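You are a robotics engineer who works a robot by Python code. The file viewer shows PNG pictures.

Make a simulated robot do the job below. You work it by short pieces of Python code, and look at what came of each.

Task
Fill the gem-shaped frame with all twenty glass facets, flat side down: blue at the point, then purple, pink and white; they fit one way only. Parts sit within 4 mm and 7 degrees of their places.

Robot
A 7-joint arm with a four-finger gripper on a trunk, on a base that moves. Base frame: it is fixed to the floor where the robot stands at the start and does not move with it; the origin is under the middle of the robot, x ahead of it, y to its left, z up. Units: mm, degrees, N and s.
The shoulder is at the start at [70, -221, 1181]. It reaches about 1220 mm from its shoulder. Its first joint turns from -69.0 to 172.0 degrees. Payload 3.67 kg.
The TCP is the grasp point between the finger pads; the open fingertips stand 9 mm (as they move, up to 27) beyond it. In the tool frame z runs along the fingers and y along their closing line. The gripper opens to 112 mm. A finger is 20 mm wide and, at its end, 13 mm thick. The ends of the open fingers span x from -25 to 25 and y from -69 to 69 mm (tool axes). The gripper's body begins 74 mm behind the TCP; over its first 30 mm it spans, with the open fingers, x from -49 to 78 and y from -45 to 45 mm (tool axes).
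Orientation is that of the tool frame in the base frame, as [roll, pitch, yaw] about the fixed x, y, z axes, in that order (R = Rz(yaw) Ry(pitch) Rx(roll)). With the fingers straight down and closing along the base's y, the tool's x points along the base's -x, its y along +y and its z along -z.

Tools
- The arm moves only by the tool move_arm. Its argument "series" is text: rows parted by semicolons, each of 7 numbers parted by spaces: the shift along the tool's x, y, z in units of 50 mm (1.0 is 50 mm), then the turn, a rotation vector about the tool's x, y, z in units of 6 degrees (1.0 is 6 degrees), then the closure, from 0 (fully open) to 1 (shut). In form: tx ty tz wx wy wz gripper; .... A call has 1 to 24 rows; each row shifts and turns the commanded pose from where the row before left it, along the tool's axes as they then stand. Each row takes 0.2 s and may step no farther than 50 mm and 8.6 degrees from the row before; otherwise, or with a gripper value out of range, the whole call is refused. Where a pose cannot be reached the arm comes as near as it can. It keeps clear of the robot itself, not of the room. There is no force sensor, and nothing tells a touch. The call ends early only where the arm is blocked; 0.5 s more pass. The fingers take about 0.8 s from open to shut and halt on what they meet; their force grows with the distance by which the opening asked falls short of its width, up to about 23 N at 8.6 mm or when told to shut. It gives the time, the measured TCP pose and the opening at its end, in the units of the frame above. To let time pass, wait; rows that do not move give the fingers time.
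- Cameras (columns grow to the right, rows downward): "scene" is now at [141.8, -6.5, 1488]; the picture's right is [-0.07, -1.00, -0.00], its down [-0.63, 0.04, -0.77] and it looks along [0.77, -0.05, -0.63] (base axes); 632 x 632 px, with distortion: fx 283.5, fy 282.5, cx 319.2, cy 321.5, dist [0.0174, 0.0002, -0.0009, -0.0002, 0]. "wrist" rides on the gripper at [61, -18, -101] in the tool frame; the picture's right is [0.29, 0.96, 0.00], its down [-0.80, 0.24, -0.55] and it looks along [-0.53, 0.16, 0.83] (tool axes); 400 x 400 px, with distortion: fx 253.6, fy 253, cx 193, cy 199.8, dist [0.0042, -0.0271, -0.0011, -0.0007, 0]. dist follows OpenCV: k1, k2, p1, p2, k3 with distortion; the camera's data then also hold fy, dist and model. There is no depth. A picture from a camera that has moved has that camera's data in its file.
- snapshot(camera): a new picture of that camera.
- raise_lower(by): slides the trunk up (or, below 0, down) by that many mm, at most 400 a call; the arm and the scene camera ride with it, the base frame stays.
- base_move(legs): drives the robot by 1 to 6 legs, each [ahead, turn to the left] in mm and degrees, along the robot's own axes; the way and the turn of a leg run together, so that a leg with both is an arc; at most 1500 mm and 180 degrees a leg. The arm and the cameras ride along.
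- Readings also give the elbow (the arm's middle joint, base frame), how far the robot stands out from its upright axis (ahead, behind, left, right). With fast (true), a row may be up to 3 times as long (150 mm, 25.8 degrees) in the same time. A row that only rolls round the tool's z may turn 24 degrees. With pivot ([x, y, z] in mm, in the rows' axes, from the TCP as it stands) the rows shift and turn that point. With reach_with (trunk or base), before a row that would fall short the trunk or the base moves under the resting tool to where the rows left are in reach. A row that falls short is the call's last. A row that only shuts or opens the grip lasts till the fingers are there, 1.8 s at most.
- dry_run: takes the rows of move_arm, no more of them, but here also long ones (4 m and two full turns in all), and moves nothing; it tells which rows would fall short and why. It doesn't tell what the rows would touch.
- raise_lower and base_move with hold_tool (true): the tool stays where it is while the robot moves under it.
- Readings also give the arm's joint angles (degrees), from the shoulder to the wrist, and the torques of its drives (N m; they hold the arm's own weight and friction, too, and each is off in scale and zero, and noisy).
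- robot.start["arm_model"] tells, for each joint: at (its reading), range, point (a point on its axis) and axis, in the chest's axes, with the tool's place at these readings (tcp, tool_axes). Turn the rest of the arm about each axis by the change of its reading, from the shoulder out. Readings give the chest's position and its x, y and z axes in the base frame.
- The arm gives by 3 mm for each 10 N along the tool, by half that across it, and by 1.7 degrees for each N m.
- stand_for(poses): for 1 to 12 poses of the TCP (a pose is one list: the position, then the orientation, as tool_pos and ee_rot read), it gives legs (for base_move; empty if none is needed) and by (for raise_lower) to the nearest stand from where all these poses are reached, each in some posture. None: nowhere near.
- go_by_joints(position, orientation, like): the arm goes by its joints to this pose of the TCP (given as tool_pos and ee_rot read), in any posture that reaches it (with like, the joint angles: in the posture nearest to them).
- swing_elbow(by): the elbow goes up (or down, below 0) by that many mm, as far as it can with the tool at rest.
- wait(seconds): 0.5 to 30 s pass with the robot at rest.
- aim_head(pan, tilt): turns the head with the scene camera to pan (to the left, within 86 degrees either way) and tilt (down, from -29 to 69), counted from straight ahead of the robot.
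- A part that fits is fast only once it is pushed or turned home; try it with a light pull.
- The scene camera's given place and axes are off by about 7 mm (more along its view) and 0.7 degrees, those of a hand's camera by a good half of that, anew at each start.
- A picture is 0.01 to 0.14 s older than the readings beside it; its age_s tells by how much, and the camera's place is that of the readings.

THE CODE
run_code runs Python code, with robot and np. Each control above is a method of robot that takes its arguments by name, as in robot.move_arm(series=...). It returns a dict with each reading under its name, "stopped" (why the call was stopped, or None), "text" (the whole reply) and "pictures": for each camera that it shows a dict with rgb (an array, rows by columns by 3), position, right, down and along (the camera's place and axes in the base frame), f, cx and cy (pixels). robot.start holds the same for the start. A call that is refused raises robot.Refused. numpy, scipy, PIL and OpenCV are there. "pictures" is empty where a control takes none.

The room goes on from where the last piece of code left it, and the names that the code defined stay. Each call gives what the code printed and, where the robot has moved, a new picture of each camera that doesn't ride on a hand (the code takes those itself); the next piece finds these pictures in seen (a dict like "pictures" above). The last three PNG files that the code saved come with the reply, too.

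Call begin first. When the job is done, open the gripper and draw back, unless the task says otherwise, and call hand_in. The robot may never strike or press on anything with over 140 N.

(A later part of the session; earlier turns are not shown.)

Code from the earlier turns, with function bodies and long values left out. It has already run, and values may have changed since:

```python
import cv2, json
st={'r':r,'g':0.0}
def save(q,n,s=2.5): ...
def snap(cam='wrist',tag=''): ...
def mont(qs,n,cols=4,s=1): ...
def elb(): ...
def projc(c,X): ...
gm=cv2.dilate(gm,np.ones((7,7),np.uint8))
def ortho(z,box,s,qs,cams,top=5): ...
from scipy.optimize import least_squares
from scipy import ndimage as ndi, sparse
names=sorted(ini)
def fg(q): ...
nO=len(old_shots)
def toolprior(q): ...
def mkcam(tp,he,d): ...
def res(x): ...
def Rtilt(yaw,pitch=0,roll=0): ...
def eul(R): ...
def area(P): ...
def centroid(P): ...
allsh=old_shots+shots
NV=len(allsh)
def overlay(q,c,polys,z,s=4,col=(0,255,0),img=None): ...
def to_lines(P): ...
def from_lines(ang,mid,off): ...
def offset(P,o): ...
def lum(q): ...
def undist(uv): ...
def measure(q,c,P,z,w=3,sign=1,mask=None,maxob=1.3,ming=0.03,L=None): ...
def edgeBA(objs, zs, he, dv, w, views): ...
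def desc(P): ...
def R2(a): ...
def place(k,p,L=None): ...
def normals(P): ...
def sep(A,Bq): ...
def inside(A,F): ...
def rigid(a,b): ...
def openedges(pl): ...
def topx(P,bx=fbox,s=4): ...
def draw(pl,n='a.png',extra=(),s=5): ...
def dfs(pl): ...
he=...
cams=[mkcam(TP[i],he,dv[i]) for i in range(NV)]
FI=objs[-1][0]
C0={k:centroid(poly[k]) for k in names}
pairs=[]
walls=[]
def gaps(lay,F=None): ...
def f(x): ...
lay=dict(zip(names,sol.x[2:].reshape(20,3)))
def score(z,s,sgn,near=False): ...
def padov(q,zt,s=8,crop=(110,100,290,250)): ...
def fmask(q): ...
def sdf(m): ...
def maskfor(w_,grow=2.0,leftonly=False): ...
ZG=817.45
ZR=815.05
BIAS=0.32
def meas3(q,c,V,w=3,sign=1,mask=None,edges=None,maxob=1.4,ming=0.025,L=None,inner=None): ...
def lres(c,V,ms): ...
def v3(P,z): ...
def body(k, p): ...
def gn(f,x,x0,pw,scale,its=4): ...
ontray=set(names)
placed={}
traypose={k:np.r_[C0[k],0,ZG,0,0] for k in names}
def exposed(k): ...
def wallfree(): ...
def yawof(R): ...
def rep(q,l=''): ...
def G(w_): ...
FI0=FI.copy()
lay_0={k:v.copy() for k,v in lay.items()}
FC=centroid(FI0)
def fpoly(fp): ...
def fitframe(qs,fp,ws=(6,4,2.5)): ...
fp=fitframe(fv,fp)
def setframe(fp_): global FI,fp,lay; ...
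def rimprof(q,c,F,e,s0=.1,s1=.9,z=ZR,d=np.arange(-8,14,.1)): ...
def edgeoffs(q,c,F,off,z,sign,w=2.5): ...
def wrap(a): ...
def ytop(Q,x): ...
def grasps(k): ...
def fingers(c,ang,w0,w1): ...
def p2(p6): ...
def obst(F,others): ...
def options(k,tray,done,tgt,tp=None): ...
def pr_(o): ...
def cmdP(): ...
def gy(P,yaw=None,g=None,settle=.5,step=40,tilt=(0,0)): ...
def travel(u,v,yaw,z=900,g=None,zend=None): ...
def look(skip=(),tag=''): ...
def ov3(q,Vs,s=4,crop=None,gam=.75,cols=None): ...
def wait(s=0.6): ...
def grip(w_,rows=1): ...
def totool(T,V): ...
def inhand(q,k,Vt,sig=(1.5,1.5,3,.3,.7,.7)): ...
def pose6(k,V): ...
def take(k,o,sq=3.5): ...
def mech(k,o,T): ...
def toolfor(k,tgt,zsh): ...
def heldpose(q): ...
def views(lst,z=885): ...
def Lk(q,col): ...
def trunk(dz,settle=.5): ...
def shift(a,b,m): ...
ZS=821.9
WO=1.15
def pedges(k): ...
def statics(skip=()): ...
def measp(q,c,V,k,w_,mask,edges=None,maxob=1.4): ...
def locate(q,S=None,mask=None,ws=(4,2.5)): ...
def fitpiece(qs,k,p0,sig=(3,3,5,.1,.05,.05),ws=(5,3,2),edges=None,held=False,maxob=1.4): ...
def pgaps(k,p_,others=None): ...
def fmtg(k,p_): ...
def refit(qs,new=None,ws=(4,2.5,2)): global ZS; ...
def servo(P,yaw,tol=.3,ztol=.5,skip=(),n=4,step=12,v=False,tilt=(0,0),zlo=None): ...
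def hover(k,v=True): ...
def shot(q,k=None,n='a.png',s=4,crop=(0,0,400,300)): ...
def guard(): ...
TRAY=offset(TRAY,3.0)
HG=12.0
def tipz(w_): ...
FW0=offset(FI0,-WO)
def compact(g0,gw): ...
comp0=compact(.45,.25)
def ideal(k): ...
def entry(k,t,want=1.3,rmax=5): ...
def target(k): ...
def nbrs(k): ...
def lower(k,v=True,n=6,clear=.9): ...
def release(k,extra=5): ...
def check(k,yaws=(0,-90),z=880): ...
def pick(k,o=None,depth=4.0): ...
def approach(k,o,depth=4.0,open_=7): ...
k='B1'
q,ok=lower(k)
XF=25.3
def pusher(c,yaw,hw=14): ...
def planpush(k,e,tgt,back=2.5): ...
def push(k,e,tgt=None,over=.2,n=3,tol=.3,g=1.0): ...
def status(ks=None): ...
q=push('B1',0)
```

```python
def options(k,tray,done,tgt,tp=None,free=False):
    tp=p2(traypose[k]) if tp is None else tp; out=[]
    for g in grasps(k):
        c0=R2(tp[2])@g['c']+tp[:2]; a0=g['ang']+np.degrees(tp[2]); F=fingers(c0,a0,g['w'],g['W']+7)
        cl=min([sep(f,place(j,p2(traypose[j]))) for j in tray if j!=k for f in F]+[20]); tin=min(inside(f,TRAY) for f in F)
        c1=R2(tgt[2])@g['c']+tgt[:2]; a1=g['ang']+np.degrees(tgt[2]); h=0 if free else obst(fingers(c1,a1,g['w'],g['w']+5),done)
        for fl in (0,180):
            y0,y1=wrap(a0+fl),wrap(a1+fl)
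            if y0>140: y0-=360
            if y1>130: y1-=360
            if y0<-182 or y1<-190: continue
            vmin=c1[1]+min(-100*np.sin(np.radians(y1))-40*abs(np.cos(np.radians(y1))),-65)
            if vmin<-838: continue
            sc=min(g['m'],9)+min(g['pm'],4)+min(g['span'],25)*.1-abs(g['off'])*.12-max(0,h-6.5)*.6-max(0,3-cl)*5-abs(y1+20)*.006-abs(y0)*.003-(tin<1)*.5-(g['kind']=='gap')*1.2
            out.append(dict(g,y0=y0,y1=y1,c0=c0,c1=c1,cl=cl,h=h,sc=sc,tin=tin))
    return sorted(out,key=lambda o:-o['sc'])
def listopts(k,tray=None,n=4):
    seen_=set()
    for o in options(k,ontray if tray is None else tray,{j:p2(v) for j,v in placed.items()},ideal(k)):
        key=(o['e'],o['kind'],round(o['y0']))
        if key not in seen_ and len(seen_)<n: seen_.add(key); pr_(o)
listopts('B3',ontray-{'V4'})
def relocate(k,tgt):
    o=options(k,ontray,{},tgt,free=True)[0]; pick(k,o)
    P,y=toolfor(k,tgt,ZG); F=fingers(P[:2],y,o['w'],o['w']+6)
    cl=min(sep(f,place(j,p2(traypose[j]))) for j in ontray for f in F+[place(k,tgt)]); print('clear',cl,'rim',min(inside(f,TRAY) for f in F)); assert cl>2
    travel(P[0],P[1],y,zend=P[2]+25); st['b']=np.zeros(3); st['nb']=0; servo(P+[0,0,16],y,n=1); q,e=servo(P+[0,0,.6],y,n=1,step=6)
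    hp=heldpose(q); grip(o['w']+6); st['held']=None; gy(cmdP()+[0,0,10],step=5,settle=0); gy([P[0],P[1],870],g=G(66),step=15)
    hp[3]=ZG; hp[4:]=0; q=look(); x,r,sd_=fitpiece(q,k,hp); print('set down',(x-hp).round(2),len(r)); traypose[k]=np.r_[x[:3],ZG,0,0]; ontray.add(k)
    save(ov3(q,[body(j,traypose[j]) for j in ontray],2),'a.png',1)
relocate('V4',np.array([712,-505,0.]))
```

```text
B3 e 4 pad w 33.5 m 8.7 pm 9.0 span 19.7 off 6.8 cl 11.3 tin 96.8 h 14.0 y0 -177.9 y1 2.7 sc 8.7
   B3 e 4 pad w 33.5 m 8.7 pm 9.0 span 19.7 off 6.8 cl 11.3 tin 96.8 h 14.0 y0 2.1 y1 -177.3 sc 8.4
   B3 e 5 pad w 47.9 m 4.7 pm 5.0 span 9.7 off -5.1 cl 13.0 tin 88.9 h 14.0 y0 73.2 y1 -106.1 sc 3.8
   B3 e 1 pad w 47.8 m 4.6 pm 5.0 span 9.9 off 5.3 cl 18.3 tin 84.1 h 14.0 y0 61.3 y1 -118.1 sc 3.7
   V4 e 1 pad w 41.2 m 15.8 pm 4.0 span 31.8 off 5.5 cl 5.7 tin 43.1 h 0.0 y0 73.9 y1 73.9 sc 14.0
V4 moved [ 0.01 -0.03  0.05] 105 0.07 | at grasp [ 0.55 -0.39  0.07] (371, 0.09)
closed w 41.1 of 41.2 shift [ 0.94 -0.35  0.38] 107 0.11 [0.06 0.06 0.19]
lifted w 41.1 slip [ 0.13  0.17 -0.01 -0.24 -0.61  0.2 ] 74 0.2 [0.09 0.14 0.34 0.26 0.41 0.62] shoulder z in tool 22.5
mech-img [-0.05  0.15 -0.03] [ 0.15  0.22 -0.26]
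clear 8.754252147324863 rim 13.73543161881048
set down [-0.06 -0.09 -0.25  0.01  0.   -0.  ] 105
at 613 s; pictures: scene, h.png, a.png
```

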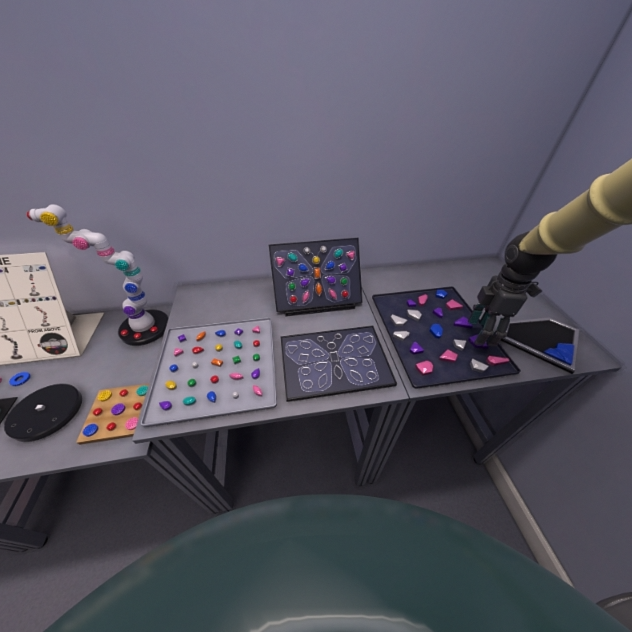

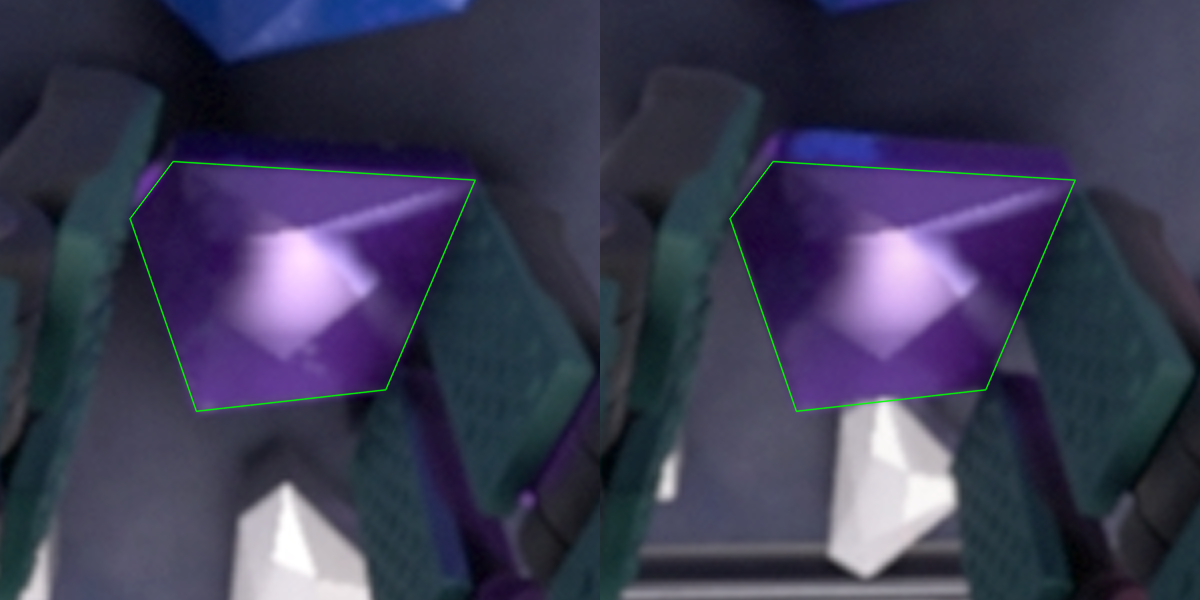

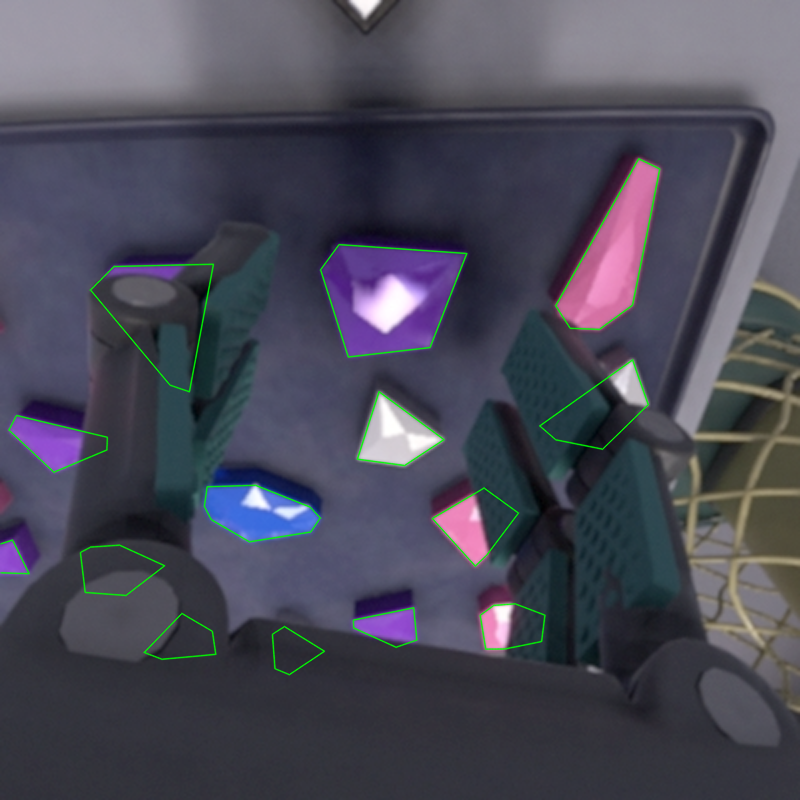

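```python
def doit(k,o=None,yaws=None,depth=4.0):
    pick(k,o,depth); q=hover(k,v=False); q,ok=lower(k); shot(q,k,'b.png',s=3)
    if not ok: return False
    release(k); y=st['yaw']; check(k,yaws or ((-90,0) if y<-45 else (0,-90))); status([k]+nbrs(k)); return True
k='B3'; doit(k); print(st['r']['joint angles'],elb())
```

```text
B3 e 4 pad w 33.5 m 8.7 pm 9.0 span 19.7 off 6.8 cl 11.3 tin 96.8 h 14.0 y0 -177.9 y1 2.7 sc 8.7
B3 moved [ 0.04 -0.09 -0.16] 98 0.09 | at grasp [-0.07 -0.49  0.26] (452, 0.1)
closed w 33.9 of 33.5 shift [-0.14 -0.58 -1.12] 80 0.12 [0.07 0.06 0.34]
lifted w 33.9 slip [-0.02 -0.05  0.3  -0.05  0.14 -0.15] 34 0.11 [0.29 0.15 0.72 0.29 0.68 0.66] shoulder z in tool 23.65
mech-img [0.18 0.15 0.01] [ 0.2   0.1  -0.04]
target [-0.73 -0.14] B5:0.14/0.16 B4:0.09/0.04 B1:0.63/0.85 | entry [1.3 0. ] B5:1.38/1.41 B4:1.37/1.32 B1:1.54/1.75
slip [ 0.56 -0.14  0.42 -0.29  0.01  0.9 ] 59 {'F': 191, 'V4': 7, 'B4': 41, 'B5': 60, 'B1': 66} w 33.9
obstacle 14 drop 7.0
   servo [ 685.3 -684.9  858.8] [-0.26 -0.1  -0.68] 0.14 n 348 mad 0.15 [0.04 0.05 0.11]
in mouth [0.03 0.62 0.19] slip [ 0.33 -0.14  0.28 -0.13  0.31  0.21]
   slid [ 0.68  0.26 -0.08] n 192 off [-0.32  0.01  0.54]
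   slid [ 0.4   0.1  -0.06] n 192 off [-0.32  0.01  0.54]
at release: vs target [0.34 0.07] B5:0.46/0.41 B4:0.44/0.34 B1:0.97/1.06 slip [ 0.35 -0.11  0.02 -0.19 -0.1   0.38]
  neighbour B5 moved [ 0.33  0.42 -0.52]
  neighbour B1 moved [1.04 0.93 0.49]
refit n 827 mad 0.09 frame [-0.11 -0.26 -0.04] ZS 821.84 new z/tilt [ 1.26  1.   -0.09] [0.21 0.61 0.65] moved {'B3': [2.08, -1.34, -2.77]}
B3 off nominal [ 1.79 -1.15] -2.41 deg B5:2.49/2.91 B4:2.10/2.42 B1:-0.13/1.11
B3 [ 1.79 -1.15] -2.4 ideal [ 2.52 -1.02] B5:2.49/2.91 B4:2.10/2.42 B1:-0.13/1.11
B5 [ 0.11 -0.57] -0.3 ideal [ 0.54 -0.28] B4:0.28/0.65 B3:2.91/2.49 w0:0.96/0.74
B4 [ 0.43 -0.15] 0.2 ideal [ 0.69 -0.14] B1:-0.70/-0.22 B3:2.42/2.10 B5:0.65/0.28 w0:0.72/0.90 w1:0.58/0.69
B1 [0.15 1.3 ] 1.0 ideal [0.63 1.07] B3:1.11/-0.13 B4:-0.22/-0.70 w1:1.22/1.80
[132.5, 12.3, -37.6, 97.2, 30.3, -41.3, 23.6] [ 533. -397. 1440.]
at 656 s; pictures: scene, h.png, b.png, a.png
```

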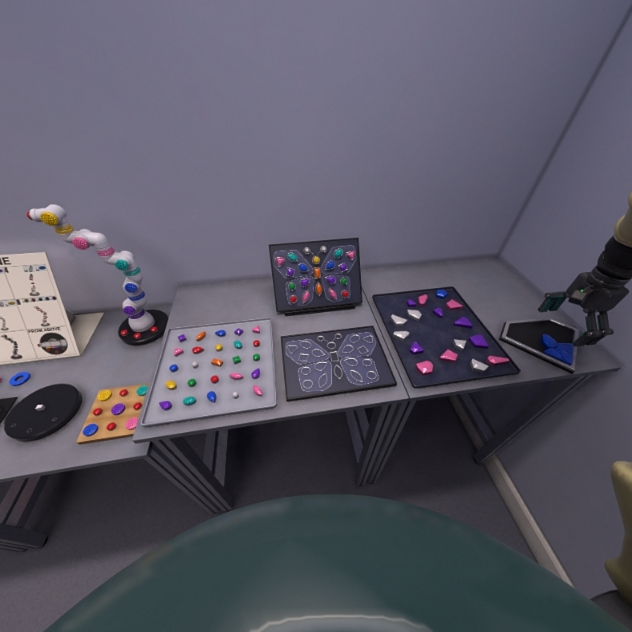

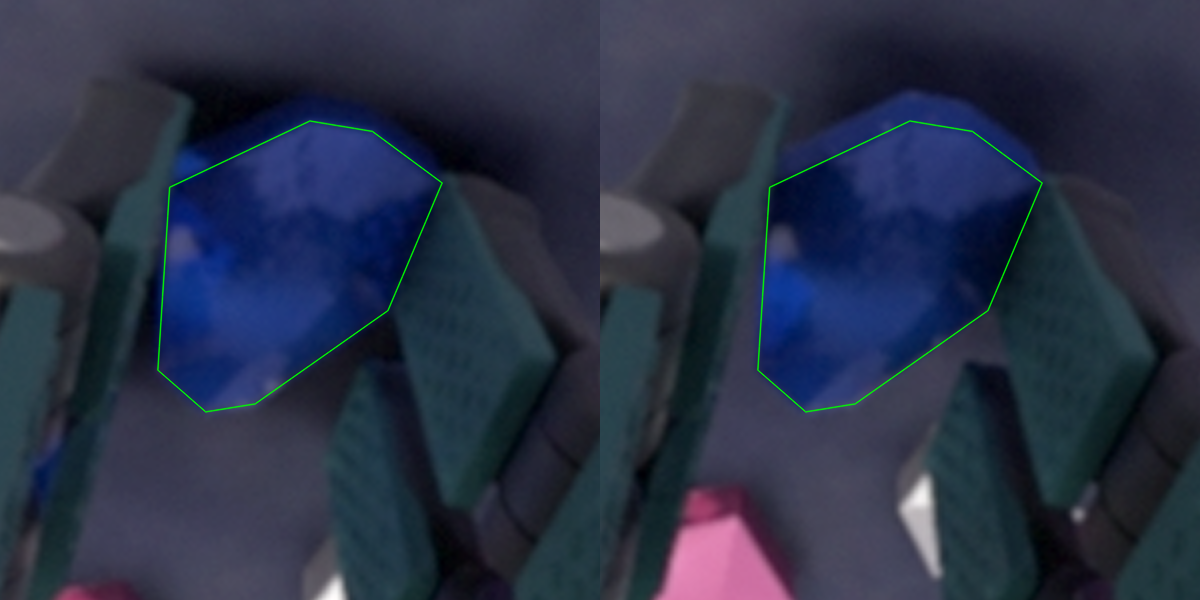

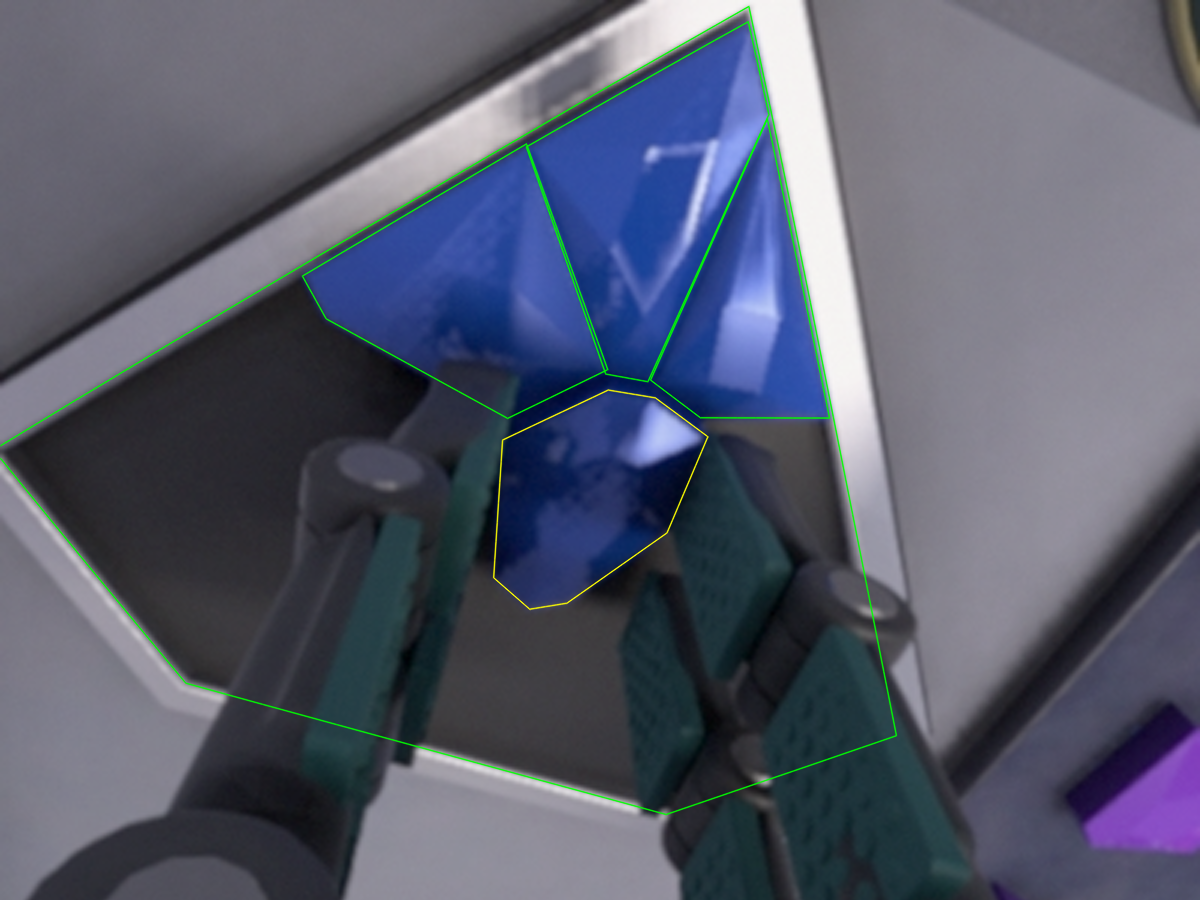

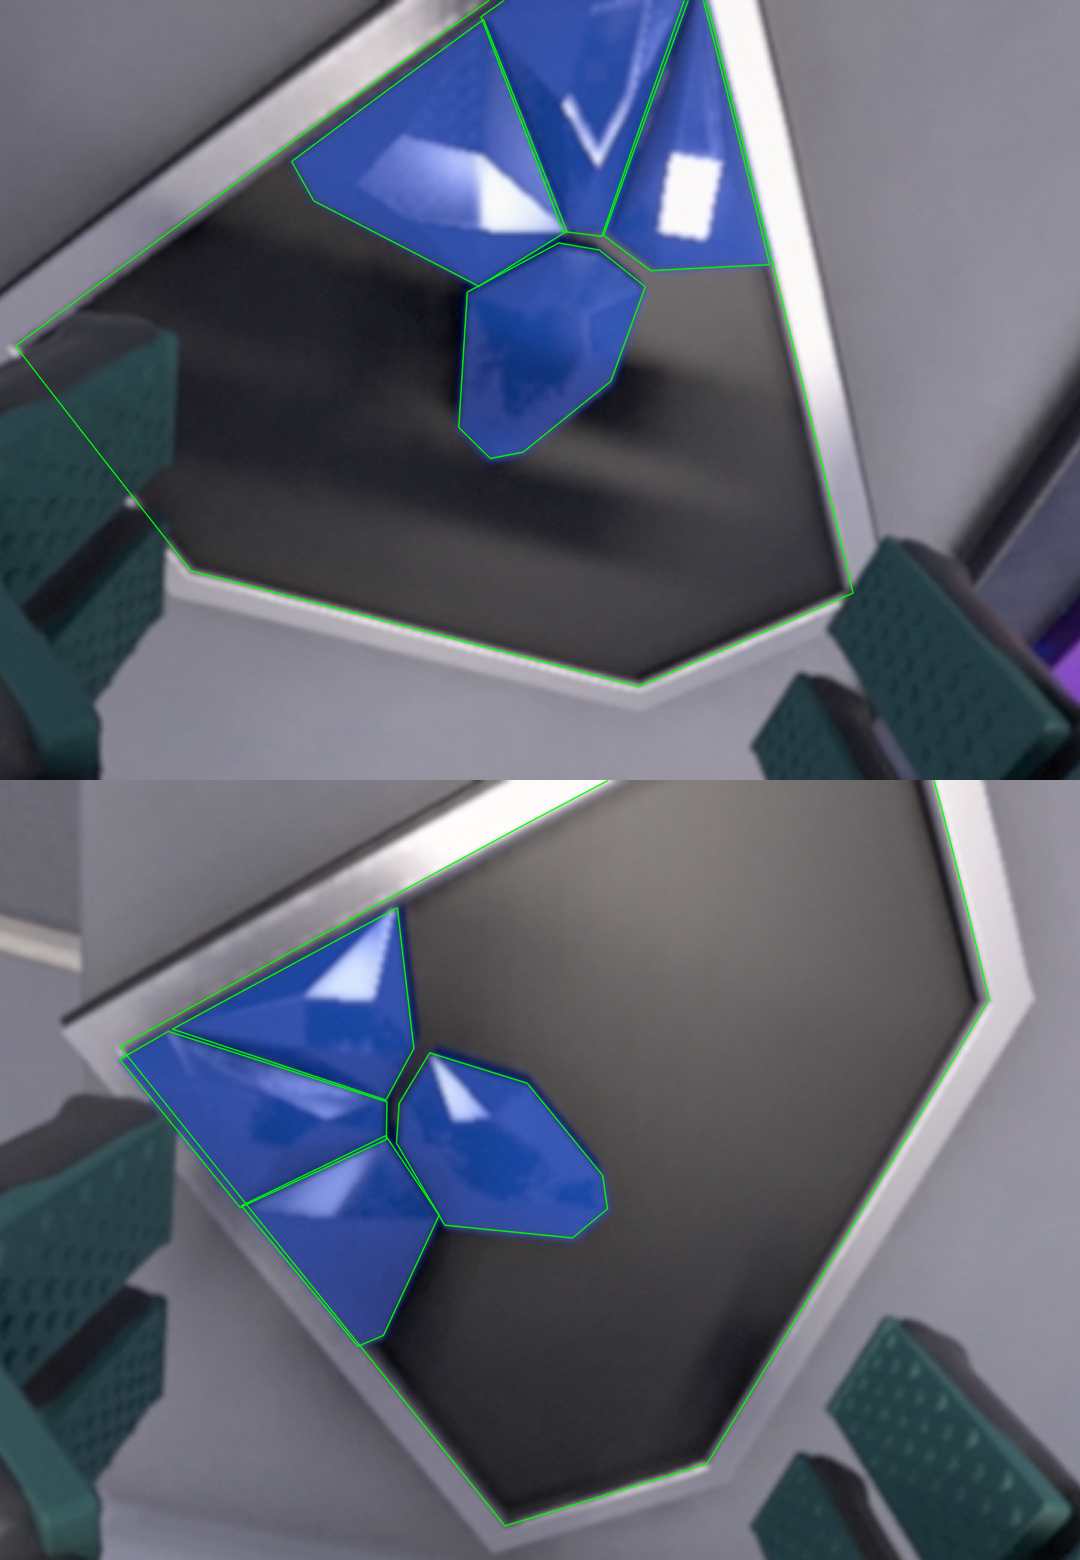

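```python
def lin(q):
    if 'lin' not in q:
        a=(q['rgb'].astype(np.float32)/255)**2.2; q['lin']=a.mean(2)
    return q['lin']
from scipy.special import erf
def rimsamples(q,c,F,mask,seg=22,d=np.arange(-5,12.01,.2)):
    nn=normals(F); out=[]
    for e in range(5):
        a,b=F[e],F[(e+1)%5]; L=np.linalg.norm(b-a); ns=int((L-16)/seg)
        for i in range(ns):
            s=8+(L-16)/ns*(i+np.linspace(.05,.95,12)); X=a+s[:,None]*(b-a)/L
            XX=X[:,None]+d[None,:,None]*nn[e]; uv=projc(c,np.concatenate([XX,np.full(XX.shape[:2]+(1,),ZR)],2))
            if not((uv>1)&(uv<398)).all() or ndi.map_coordinates(mask,[uv[...,1],uv[...,0]],order=0).any(): continue
            t=uv[-1,25]-uv[0,25]; t/=np.linalg.norm(t); dd=uv[6,-1]-uv[6,0]; sc=abs(dd[0]*t[1]-dd[1]*t[0])/(d[-1]-d[0])
            out.append(dict(e=e,X=X.mean(0),ob=(c[0][:2]-a)@nn[e]/(c[0][2]-ZR),sc=sc,pr=ndi.map_coordinates(lin(q),[uv[...,1],uv[...,0]],order=1).mean(0),d=d))
    return out
RS=[dict(r_,i=i) for i in range(NV) for r_ in rimsamples(allsh[i],cams[i],FI0,gm) if r_['sc']>.8]
def gpeak(r_,lo,hi,sg):
    g=sg*ndi.gaussian_filter1d(r_['pr'],.6/r_['sc']/.2,order=1); d=r_['d']; m=(d>lo)&(d<hi); j=np.nonzero(m)[0][g[m].argmax()]
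    return d[j]+.1*(g[j-1]-g[j+1])/min(g[j-1]-2*g[j]+g[j+1],-1e-12), g[j]/.2/r_['sc']
A=np.array([(r_['e'],r_['ob'],r_['sc'],*gpeak(r_,5,11,-1),*gpeak(r_,-3,3,1),r_['pr'][35:55].mean()) for r_ in RS])
for lo,hi in ((-1.2,-.7),(-.7,-.5),(-.5,-.3),(-.3,-.1),(-.1,.1),(.1,.4),(.4,1.2)):
    for s0,s1 in ((.8,1.3),(1.3,2.4)):
        m=(A[:,1]>lo)&(A[:,1]<=hi)&(A[:,2]>s0)&(A[:,2]<=s1)
        if m.sum()>2: print(lo,hi,s0,m.sum(),'outer %.2f +- %.2f'%(A[m,3].mean(),A[m,3].std()),'inner %.2f +- %.2f'%(A[m,5].mean(),A[m,5].std()),'mid %.2f +- %.2f'%(((A[m,3]+A[m,5])/2).mean(),((A[m,3]+A[m,5])/2).std()))
X=np.c_[np.eye(5)[A[:,0].astype(int)],A[:,1],1/A[:,2],A[:,7]]
for col in (3,5):
    co=np.linalg.lstsq(X,A[:,col],rcond=None)[0]; print(co.round(2),np.std(A[:,col]-X@co).round(2))
```

```text
-1.2 -0.7 0.8 10 outer 9.03 +- 0.20 inner 0.09 +- 0.23 mid 4.56 +- 0.21
-0.7 -0.5 0.8 22 outer 8.46 +- 0.40 inner 0.14 +- 0.13 mid 4.30 +- 0.22
-0.5 -0.3 0.8 21 outer 8.61 +- 0.29 inner 0.19 +- 0.17 mid 4.40 +- 0.17
-0.5 -0.3 1.3 12 outer 7.78 +- 0.20 inner 0.13 +- 0.20 mid 3.95 +- 0.16
-0.3 -0.1 1.3 23 outer 7.59 +- 0.21 inner 0.13 +- 0.31 mid 3.86 +- 0.20
-0.1 0.1 0.8 9 outer 8.26 +- 0.24 inner 0.09 +- 0.26 mid 4.18 +- 0.25
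-0.1 0.1 1.3 15 outer 7.51 +- 0.25 inner 0.18 +- 0.12 mid 3.85 +- 0.16
0.1 0.4 0.8 5 outer 7.78 +- 0.05 inner -0.01 +- 0.12 mid 3.88 +- 0.04
0.1 0.4 1.3 14 outer 7.79 +- 0.21 inner 0.13 +- 0.25 mid 3.96 +- 0.13
0.4 1.2 0.8 14 outer 8.23 +- 0.08 inner 0.05 +- 0.18 mid 4.14 +- 0.12
[ 6.9   7.23  7.3   7.15  7.05 -0.29  1.47 -0.55] 0.23
[-0.09  0.07  0.02  0.07  0.05  0.01 -0.01  0.31] 0.2
at 656 s; pictures: none, as the robot has not moved
```

```python
measp_old=measp
def measp(q,c,V,k,w_,mask,edges=None,maxob=1.4):
    global BIAS
    if k=='F':
        BIAS=-0.15
        try: return meas3(q,c,V,max(w_,3.5),-1,mask,edges,L=lin(q),ming=.012,maxob=1.2)
        finally: BIAS=.32
    return measp_old(q,c,V,k,w_,mask,edges,maxob)
qs=list(st['qs'])+views([(690,-690,-170),(660,-690,20),(670,-660,75)],z=885)
for q in qs: locate(q,statics(tuple(placed))); print(q['fit'],q['d'].round(2),q['np'])
for j in placed:
    x,r,sd_=fitpiece(qs,j,placed[j],sig=(2,2,3,.1,.1,.1),ws=(4,3,2),edges=pedges(j)); print(j,(x-placed[j]).round(2),len(r),np.median(abs(r)).round(2)); placed[j]=np.r_[x[:3],ZS,0,0]
refit(qs,'B3'); refit(qs,'B3'); status()
mont([ov3(q,[v3(FI,ZR)]+[body(j,p_) for j,p_ in placed.items()],2,(0,0,400,300)) for q in qs[1:]],'a.png',cols=2)
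```

```text
(231, 0.05, array([0.14, 0.14, 0.16])) [-0.18  0.15 -0.26  0.   -0.    0.01] {'F': 218, 'V4': 13}
(250, 0.04, array([0.14, 0.14, 0.22])) [ 0.03 -0.02 -0.53 -0.01 -0.   -0.  ] {'F': 250}
(256, 0.12, array([0.12, 0.16, 0.23])) [-0.84  0.06 -0.54 -0.   -0.   -0.  ] {'F': 256}
(220, 0.07, array([0.17, 0.17, 0.28])) [-0.61  0.32  0.61  0.01 -0.    0.01] {'F': 220}
(279, 0.09, array([0.1 , 0.17, 0.16])) [-0.22  0.05  0.02  0.01 -0.    0.01] {'F': 181, 'P5': 56, 'V4': 42}
B4 [ 0.07  0.29  0.12 -0.03  0.   -0.01] 115 0.38
B5 [-0.   -0.18 -0.85  0.02 -0.   -0.01] 239 0.44
B1 [-0.    0.09 -0.04  0.12 -0.01 -0.03] 289 0.14
B3 [ 0.2  -0.02 -0.12  0.36  0.03 -0.05] 312 0.14
refit n 2188 mad 0.11 frame [ 0.16 -0.2  -0.04] ZS 821.83 new z/tilt [ 0.94 -0.11  0.42] [0.15 0.47 0.45] moved {'B3': [-0.02, -0.08, 0.14]}
B3 off nominal [ 1.82 -1.07] -2.35 deg B5:2.58/2.95 B4:1.95/2.31 B1:-0.07/1.13
refit n 2194 mad 0.11 frame [ 0.06 -0.06 -0.01] ZS 821.82 new z/tilt [ 0.97 -0.14  0.46] [0.15 0.47 0.45] moved {'B3': [0.04, -0.05, 0.01]}
B3 off nominal [ 1.81 -1.06] -2.33 deg B5:2.56/2.96 B4:1.94/2.30 B1:-0.07/1.13
B4 [0.57 0.12] 0.5 ideal [0.82 0.13] B1:-0.64/-0.36 B3:2.30/1.94 B5:0.53/-0.09 w0:0.63/0.87 w1:0.76/1.05
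B5 [ 0.04 -0.52] -0.3 ideal [ 0.47 -0.23] B4:-0.09/0.53 B3:2.96/2.56 w0:0.90/0.63
B1 [0.04 1.45] 0.9 ideal [0.52 1.22] B3:1.13/-0.07 B4:-0.36/-0.64 w1:1.26/1.82
B3 [ 1.81 -1.06] -2.3 ideal [ 2.53 -0.92] B5:2.56/2.96 B4:1.94/2.30 B1:-0.07/1.13
at 673 s; pictures: scene, a.png
```

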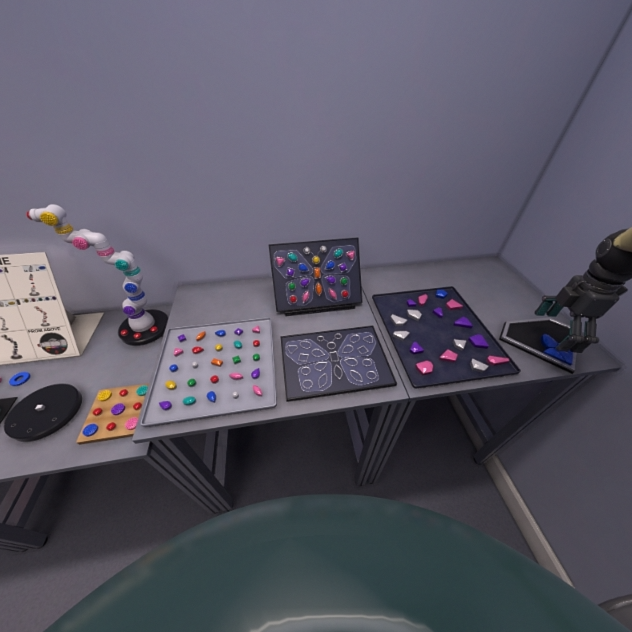

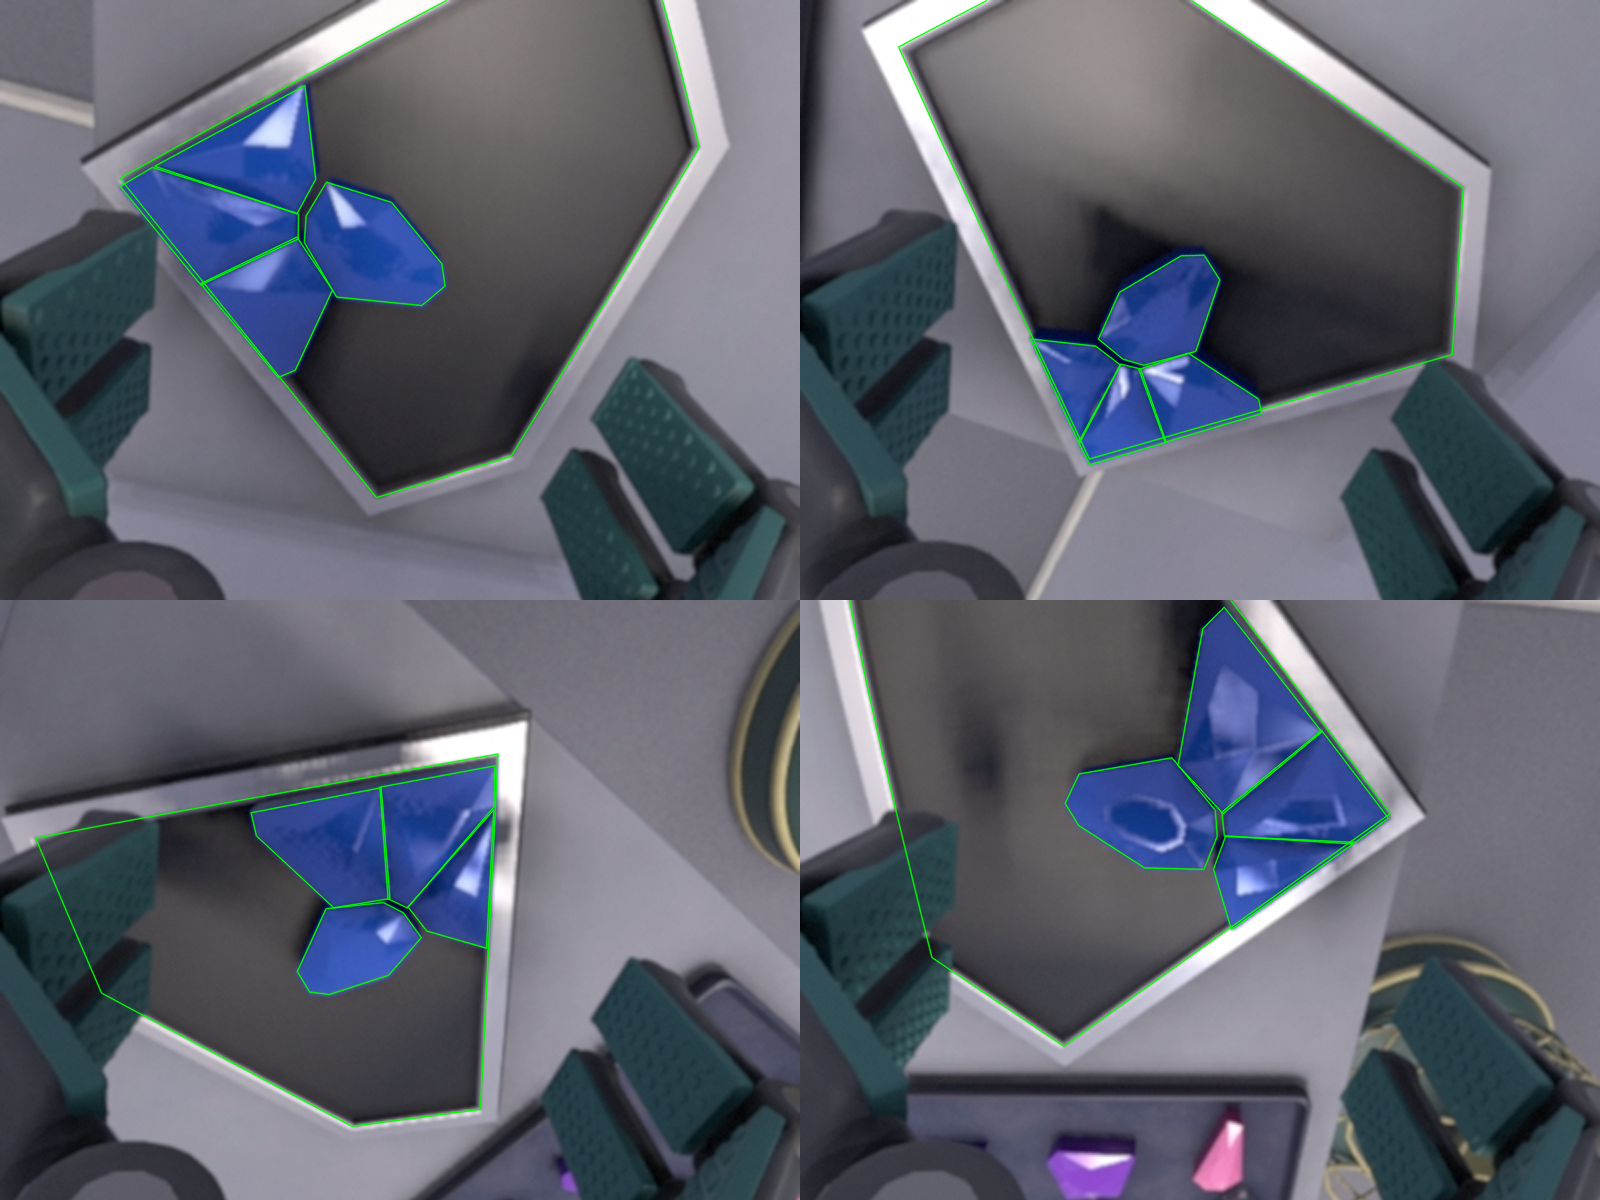

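```python
for q,c in zip(allsh,cams): q['c']=c; q['w']=112.3
print({j:float(fitpiece(allsh[nO:nO+44],j,np.r_[C0[j],0,ZG,0,0],sig=(3,3,3,3,3,3),ws=(2.5,))[0][3].round(2)) for j in names})
for j in placed:
    for ed in (exposed(j),pedges(j)):
        if not ed: continue
        x,r,sd_=fitpiece(qs,j,placed[j],sig=(2,2,3,3,.1,.1),ws=(3,2),edges=ed); print(j,ed,(x-placed[j]).round(2),sd_[3].round(2),len(r),np.median(abs(r)).round(2))
for q in qs:
    out=[]
    for j in placed:
        V=body(j,placed[j]); nn=normals(V[:,:2])
        for m in measp(q,q['c'],V,j,2.5,gm,pedges(j)):
            if len(m[1])>8: out.append('%s.%d%s ob%.1f %.2f'%(j,m[0],'' if m[0] in exposed(j) else 'w',(q['c'][0][:2]-V[m[0],:2])@nn[m[0]]/(q['c'][0][2]-ZS),np.median(lres(q['c'],V,[m]))))
    print(out)
```

```text
{'B1': 817.5, 'B2': 817.47, 'B3': 817.48, 'B4': 817.44, 'B5': 817.49, 'P1': 817.46, 'P2': 817.47, 'P3': 817.46, 'P4': 817.57, 'P5': 817.49, 'V1': 817.5, 'V2': 817.42, 'V3': 817.46, 'V4': 817.46, 'V5': 817.46, 'W1': 817.42, 'W2': 817.45, 'W3': 817.45, 'W4': 817.41, 'W5': 817.47}
B4 [3, 4] [ 0.   -0.02 -0.03 -0.08 -0.   -0.  ] 0.13 115 0.2
B5 [0] [0.04 0.01 0.52 0.15 0.   0.  ] 0.15 79 0.08
B5 [0, 1] [ 0.   -0.    0.01 -0.02 -0.01 -0.01] 0.13 237 0.26
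B1 [0, 4] [ 0.01  0.07 -0.05  0.12 -0.    0.  ] 0.14 144 0.11
B1 [0, 4, 3] [-0.    0.    0.    0.01  0.   -0.02] 0.09 288 0.13
B3 [0, 1, 2, 3, 4] [-0.01  0.   -0.03  0.9   0.    0.02] 0.08 315 0.1
B3 [0, 1, 2, 3, 4] [-0.01  0.   -0.03  0.9   0.    0.02] 0.08 315 0.1
['B5.0 ob-0.2 0.03', 'B5.1w ob-0.2 -0.29', 'B1.0 ob-0.2 -0.04', 'B1.3w ob-0.1 0.04', 'B3.0 ob-0.0 -0.02', 'B3.3 ob-0.3 0.44', 'B3.4 ob-0.2 0.47']
['B4.4w ob-0.5 0.21', 'B5.1w ob-0.0 0.27', 'B5.0 ob0.1 -0.01', 'B1.0 ob-0.1 0.43', 'B1.3w ob-0.5 -0.03', 'B3.0 ob-0.4 0.47', 'B3.3 ob0.1 -0.30', 'B3.4 ob0.2 -0.48']
['B4.4w ob-0.7 -0.03', 'B5.1w ob-0.4 0.29', 'B5.0 ob0.5 -0.09', 'B1.3w ob-0.7 -0.17', 'B1.0 ob0.4 -0.12', 'B3.0 ob-0.2 0.36', 'B3.3 ob0.3 -0.32', 'B3.4 ob0.1 -0.47']
['B4.4w ob0.2 0.16', 'B5.0 ob-0.4 0.10', 'B5.1w ob-0.2 -0.20', 'B1.0 ob-0.4 -0.01', 'B1.3w ob0.2 -0.14', 'B3.3 ob-0.6 0.51', 'B3.4 ob-0.4 0.45', 'B3.0 ob0.1 -0.17']
['B4.4w ob-0.1 -0.29', 'B5.0 ob-0.0 -0.10', 'B5.1w ob-0.4 -1.29', 'B1.0 ob0.0 0.04', 'B1.3w ob-0.1 0.27', 'B3.3 ob-0.3 0.31', 'B3.4 ob-0.3 0.39', 'B3.0 ob0.1 -0.46']
at 673 s; pictures: none, as the robot has not moved
```

```python
def fitframe6(qs):
    n=len(qs); tps=[toolprior(q) for q in qs]; x0=np.r_[fp,ZR,0,0,np.zeros(6*n)]; x=x0.copy(); pw=np.r_[[1e-3]*6,np.tile([1/.45]*3+[1/.04]*3,n)]
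    def FV(x):
        P=fpoly(x[:3]); c=P.mean(0); return np.c_[P,x[3]+(P-c)@np.radians(x[4:6])]
    M=[(measp(q,q['c'],FV(x),'F',3,gm),[(V,measp(q,q['c'],V,k,2.5,gm)) for V,sg,ed,k in statics() if k in ontray]) for q in qs]
    def f(x):
        r=[]
        for i,(mf,ms) in enumerate(M):
            c=mkcam(tps[i],he,x[6+6*i:12+6*i]); r.append(lres(c,FV(x),mf)*.5); r+=[lres(c,V,m) for V,m in ms if m]
        return np.concatenate(r)
    x,r,sd_=gn(f,x,x0,pw,.4,4); print(x[:6].round(2),sd_[:6].round(2),np.median(abs(r)))
fitframe6(qs)
for j in placed:
    x,r,sd_=fitpiece(qs,j,placed[j],sig=(2,2,3,3,3,3),ws=(3,2),edges=pedges(j)); print(j,(x-placed[j]).round(2),sd_[3:].round(2),len(r),np.median(abs(r)).round(2))
travel(690,-650,-150,g=G(66)); gy([665,-700,866],-150); q=look(); 
Vs=[body(j,p_+[0,0,0,.9*(j=='B3'),0,0]) for j,p_ in placed.items()]
save(np.vstack([ov3(q,[],7,(100,90,330,220),gam=.55),ov3(q,Vs+[V-[0,0,12] for V in Vs],7,(100,90,330,220),gam=.55)]),'a.png',1)
```

```text
[-29.    -7.02  -2.68 815.92  -2.08  -0.26] [0.14 0.16 0.04 0.16 0.15 0.09] 0.12143536780371571
B4 [-0.01 -0.    0.   -0.13 -0.51 -0.18] [0.68 1.81 1.87] 115 0.2
B5 [-0.01  0.06  0.01 -0.05 -1.88 -1.59] [0.19 1.15 0.71] 237 0.21
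B1 [-0.01  0.    0.03  0.01  0.05 -0.38] [0.12 0.49 0.37] 288 0.13
B3 [-0.    0.    0.01  0.98 -0.15  0.48] [0.11 0.44 0.42] 314 0.11
at 684 s; pictures: scene, a.png
```

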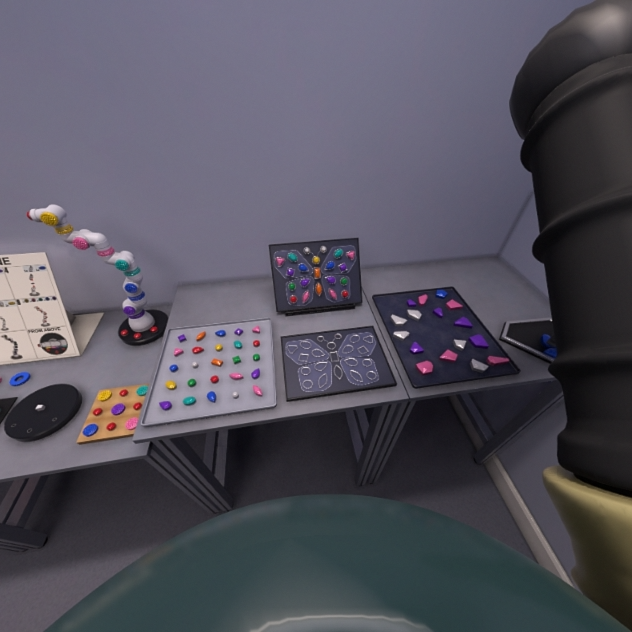

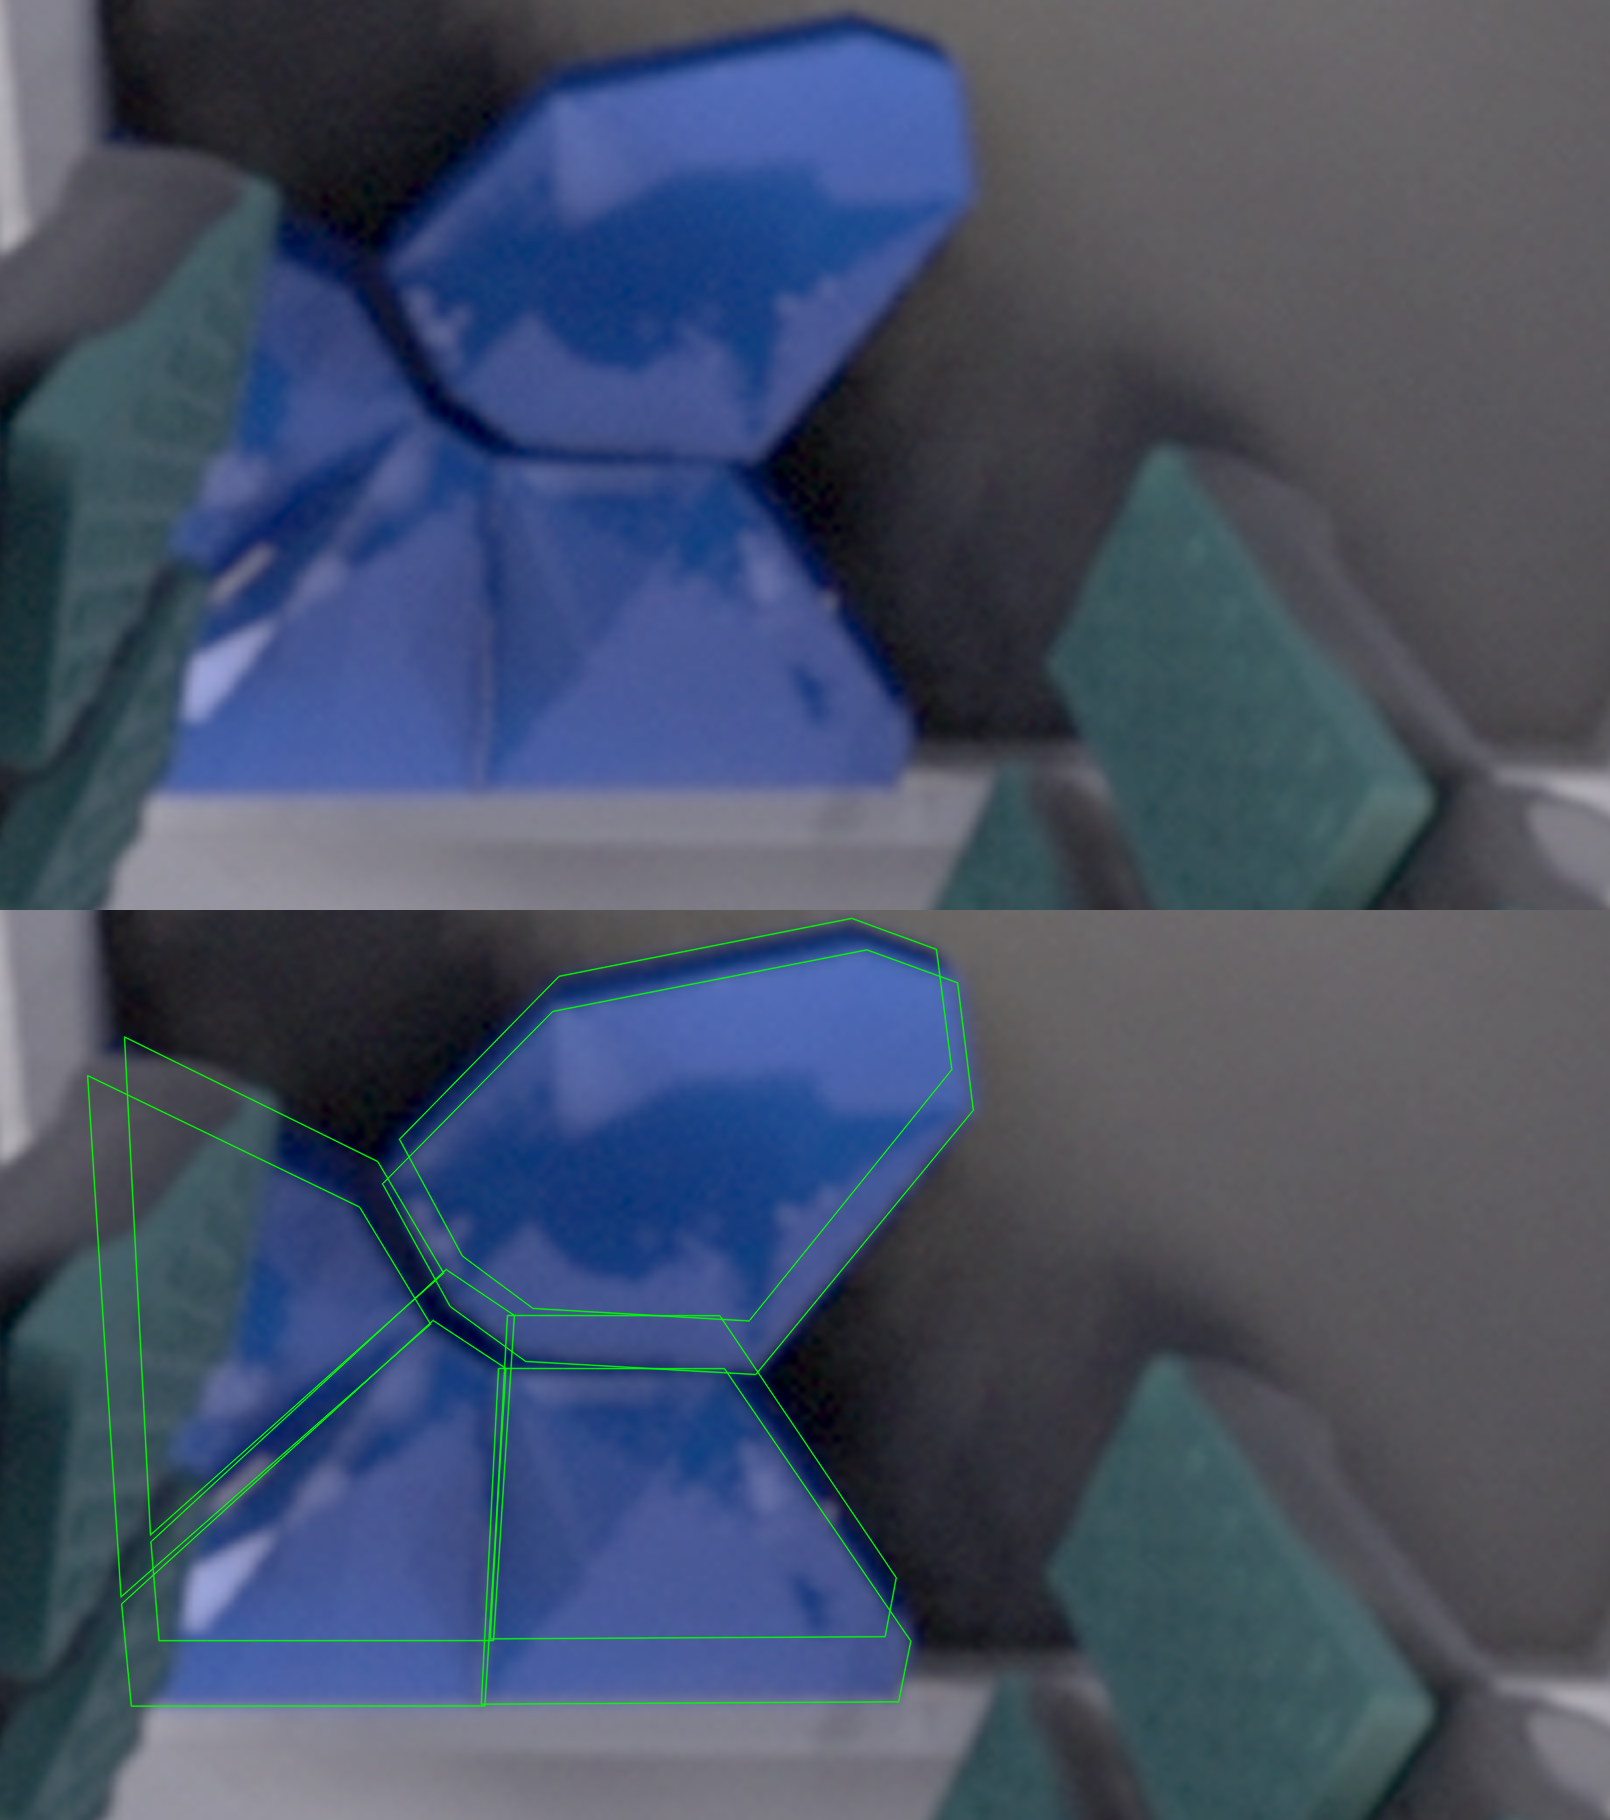

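```python
def piecemask(c,mask):
    mk=mask.copy()
    for j,p_ in placed.items():
        V=body(j,p_); V[:,:2]=offset(V[:,:2],1.5); uv=projc(c,np.r_[V,V-[0,0,8]])
        uv=uv[uv[:,0]>-500]
        if len(uv)>2: cv2.fillConvexPoly(mk,cv2.convexHull(np.round(uv).astype(np.int32)),1)
    return mk
def measp(q,c,V,k,w_,mask,edges=None,maxob=1.4):
    global BIAS
    if k=='F':
        BIAS=-0.15
        try: return meas3(q,c,V,max(w_,3.5),-1,piecemask(c,mask),edges,L=lin(q),ming=.012,maxob=1.2)
        finally: BIAS=.32
    return measp_old(q,c,V,k,w_,mask,edges,maxob)
qs=qs+[q]
for q in qs: locate(q,statics(tuple(placed))); print(q['fit'],q['d'].round(2),q['np'])
def fitframe6(qs):
    n=len(qs); tps=[toolprior(q) for q in qs]; x0=np.r_[fp,ZR,0,0,np.zeros(6*n)]; x=x0.copy(); pw=np.r_[[1e-3]*6,np.tile([1/.45]*3+[1/.04]*3,n)]
    def FV(x):
        P=fpoly(x[:3]); c=P.mean(0); return np.c_[P,x[3]+(P-c)@np.radians(x[4:6])]
    M=[(measp(q,q['c'],FV(x),'F',3,maskfor(q['w'])),[(V,measp(q,q['c'],V,k,2.5,maskfor(q['w']))) for V,sg,ed,k in statics() if k in ontray]) for q in qs]
    def f(x):
        r=[]
        for i,(mf,ms) in enumerate(M):
            c=mkcam(tps[i],he,x[6+6*i:12+6*i]); r.append(lres(c,FV(x),mf)*.5); r+=[lres(c,V,m) for V,m in ms if m]
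        return np.concatenate(r)
    x,r,sd_=gn(f,x,x0,pw,.4,4); print(x[:6].round(2),sd_[:6].round(2),np.median(abs(r)))
fitframe6(qs)
for j in placed:
    for ed in (exposed(j),[e for e in pedges(j) if e not in exposed(j)]):
        if not ed: continue
        x,r,sd_=fitpiece(qs,j,placed[j],sig=(2,2,3,3,.1,.1),ws=(3,2),edges=ed); print(j,ed,(x-placed[j]).round(2),sd_[3].round(2),len(r),np.median(abs(r)).round(2))
```

```text
(184, 0.04, array([0.16, 0.18, 0.18])) [-0.13  0.02 -0.13  0.   -0.   -0.  ] {'F': 172, 'V4': 12}
(194, 0.02, array([0.16, 0.17, 0.24])) [ 0.11 -0.34 -0.3  -0.    0.    0.  ] {'F': 194}
(187, 0.07, array([0.12, 0.17, 0.24])) [-0.72 -0.15 -0.13 -0.01  0.01 -0.01] {'F': 187}
(145, 0.06, array([0.24, 0.26, 0.31])) [-0.58  0.34  0.7   0.01 -0.    0.  ] {'F': 145}
(204, 0.06, array([0.11, 0.25, 0.21])) [-0.21  0.1   0.07 -0.   -0.    0.01] {'F': 106, 'P5': 56, 'V4': 42}
(113, 0.05, array([0.15, 0.23, 0.26])) [-1.45 -0.35 -0.34 -0.    0.01 -0.01] {'F': 113}
[-29.19  -6.88  -2.57 815.01  -0.43  -0.07] [0.16 0.19 0.06 0.18 0.22 0.11] 0.07200179135498794
B4 [3, 4] [-0.1  -0.03  0.06  0.46 -0.01 -0.  ] 0.11 136 0.22
B5 [0] [-0.1  -0.04  0.42  0.75  0.   -0.  ] 0.15 83 0.14
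B5 [1] [-0.2   0.24  0.2  -2.54 -0.    0.  ] 0.21 151 0.17
B1 [0, 4] [-0.07  0.25 -0.03  0.79 -0.01  0.  ] 0.13 174 0.13
B1 [3] [ 0.03  0.03  0.08  0.52 -0.01 -0.01] 0.1 173 0.13
B3 [0, 1, 2, 3, 4] [-0.18 -0.04  0.15  1.23  0.01  0.02] 0.08 387 0.12
at 684 s; pictures: none, as the robot has not moved
```

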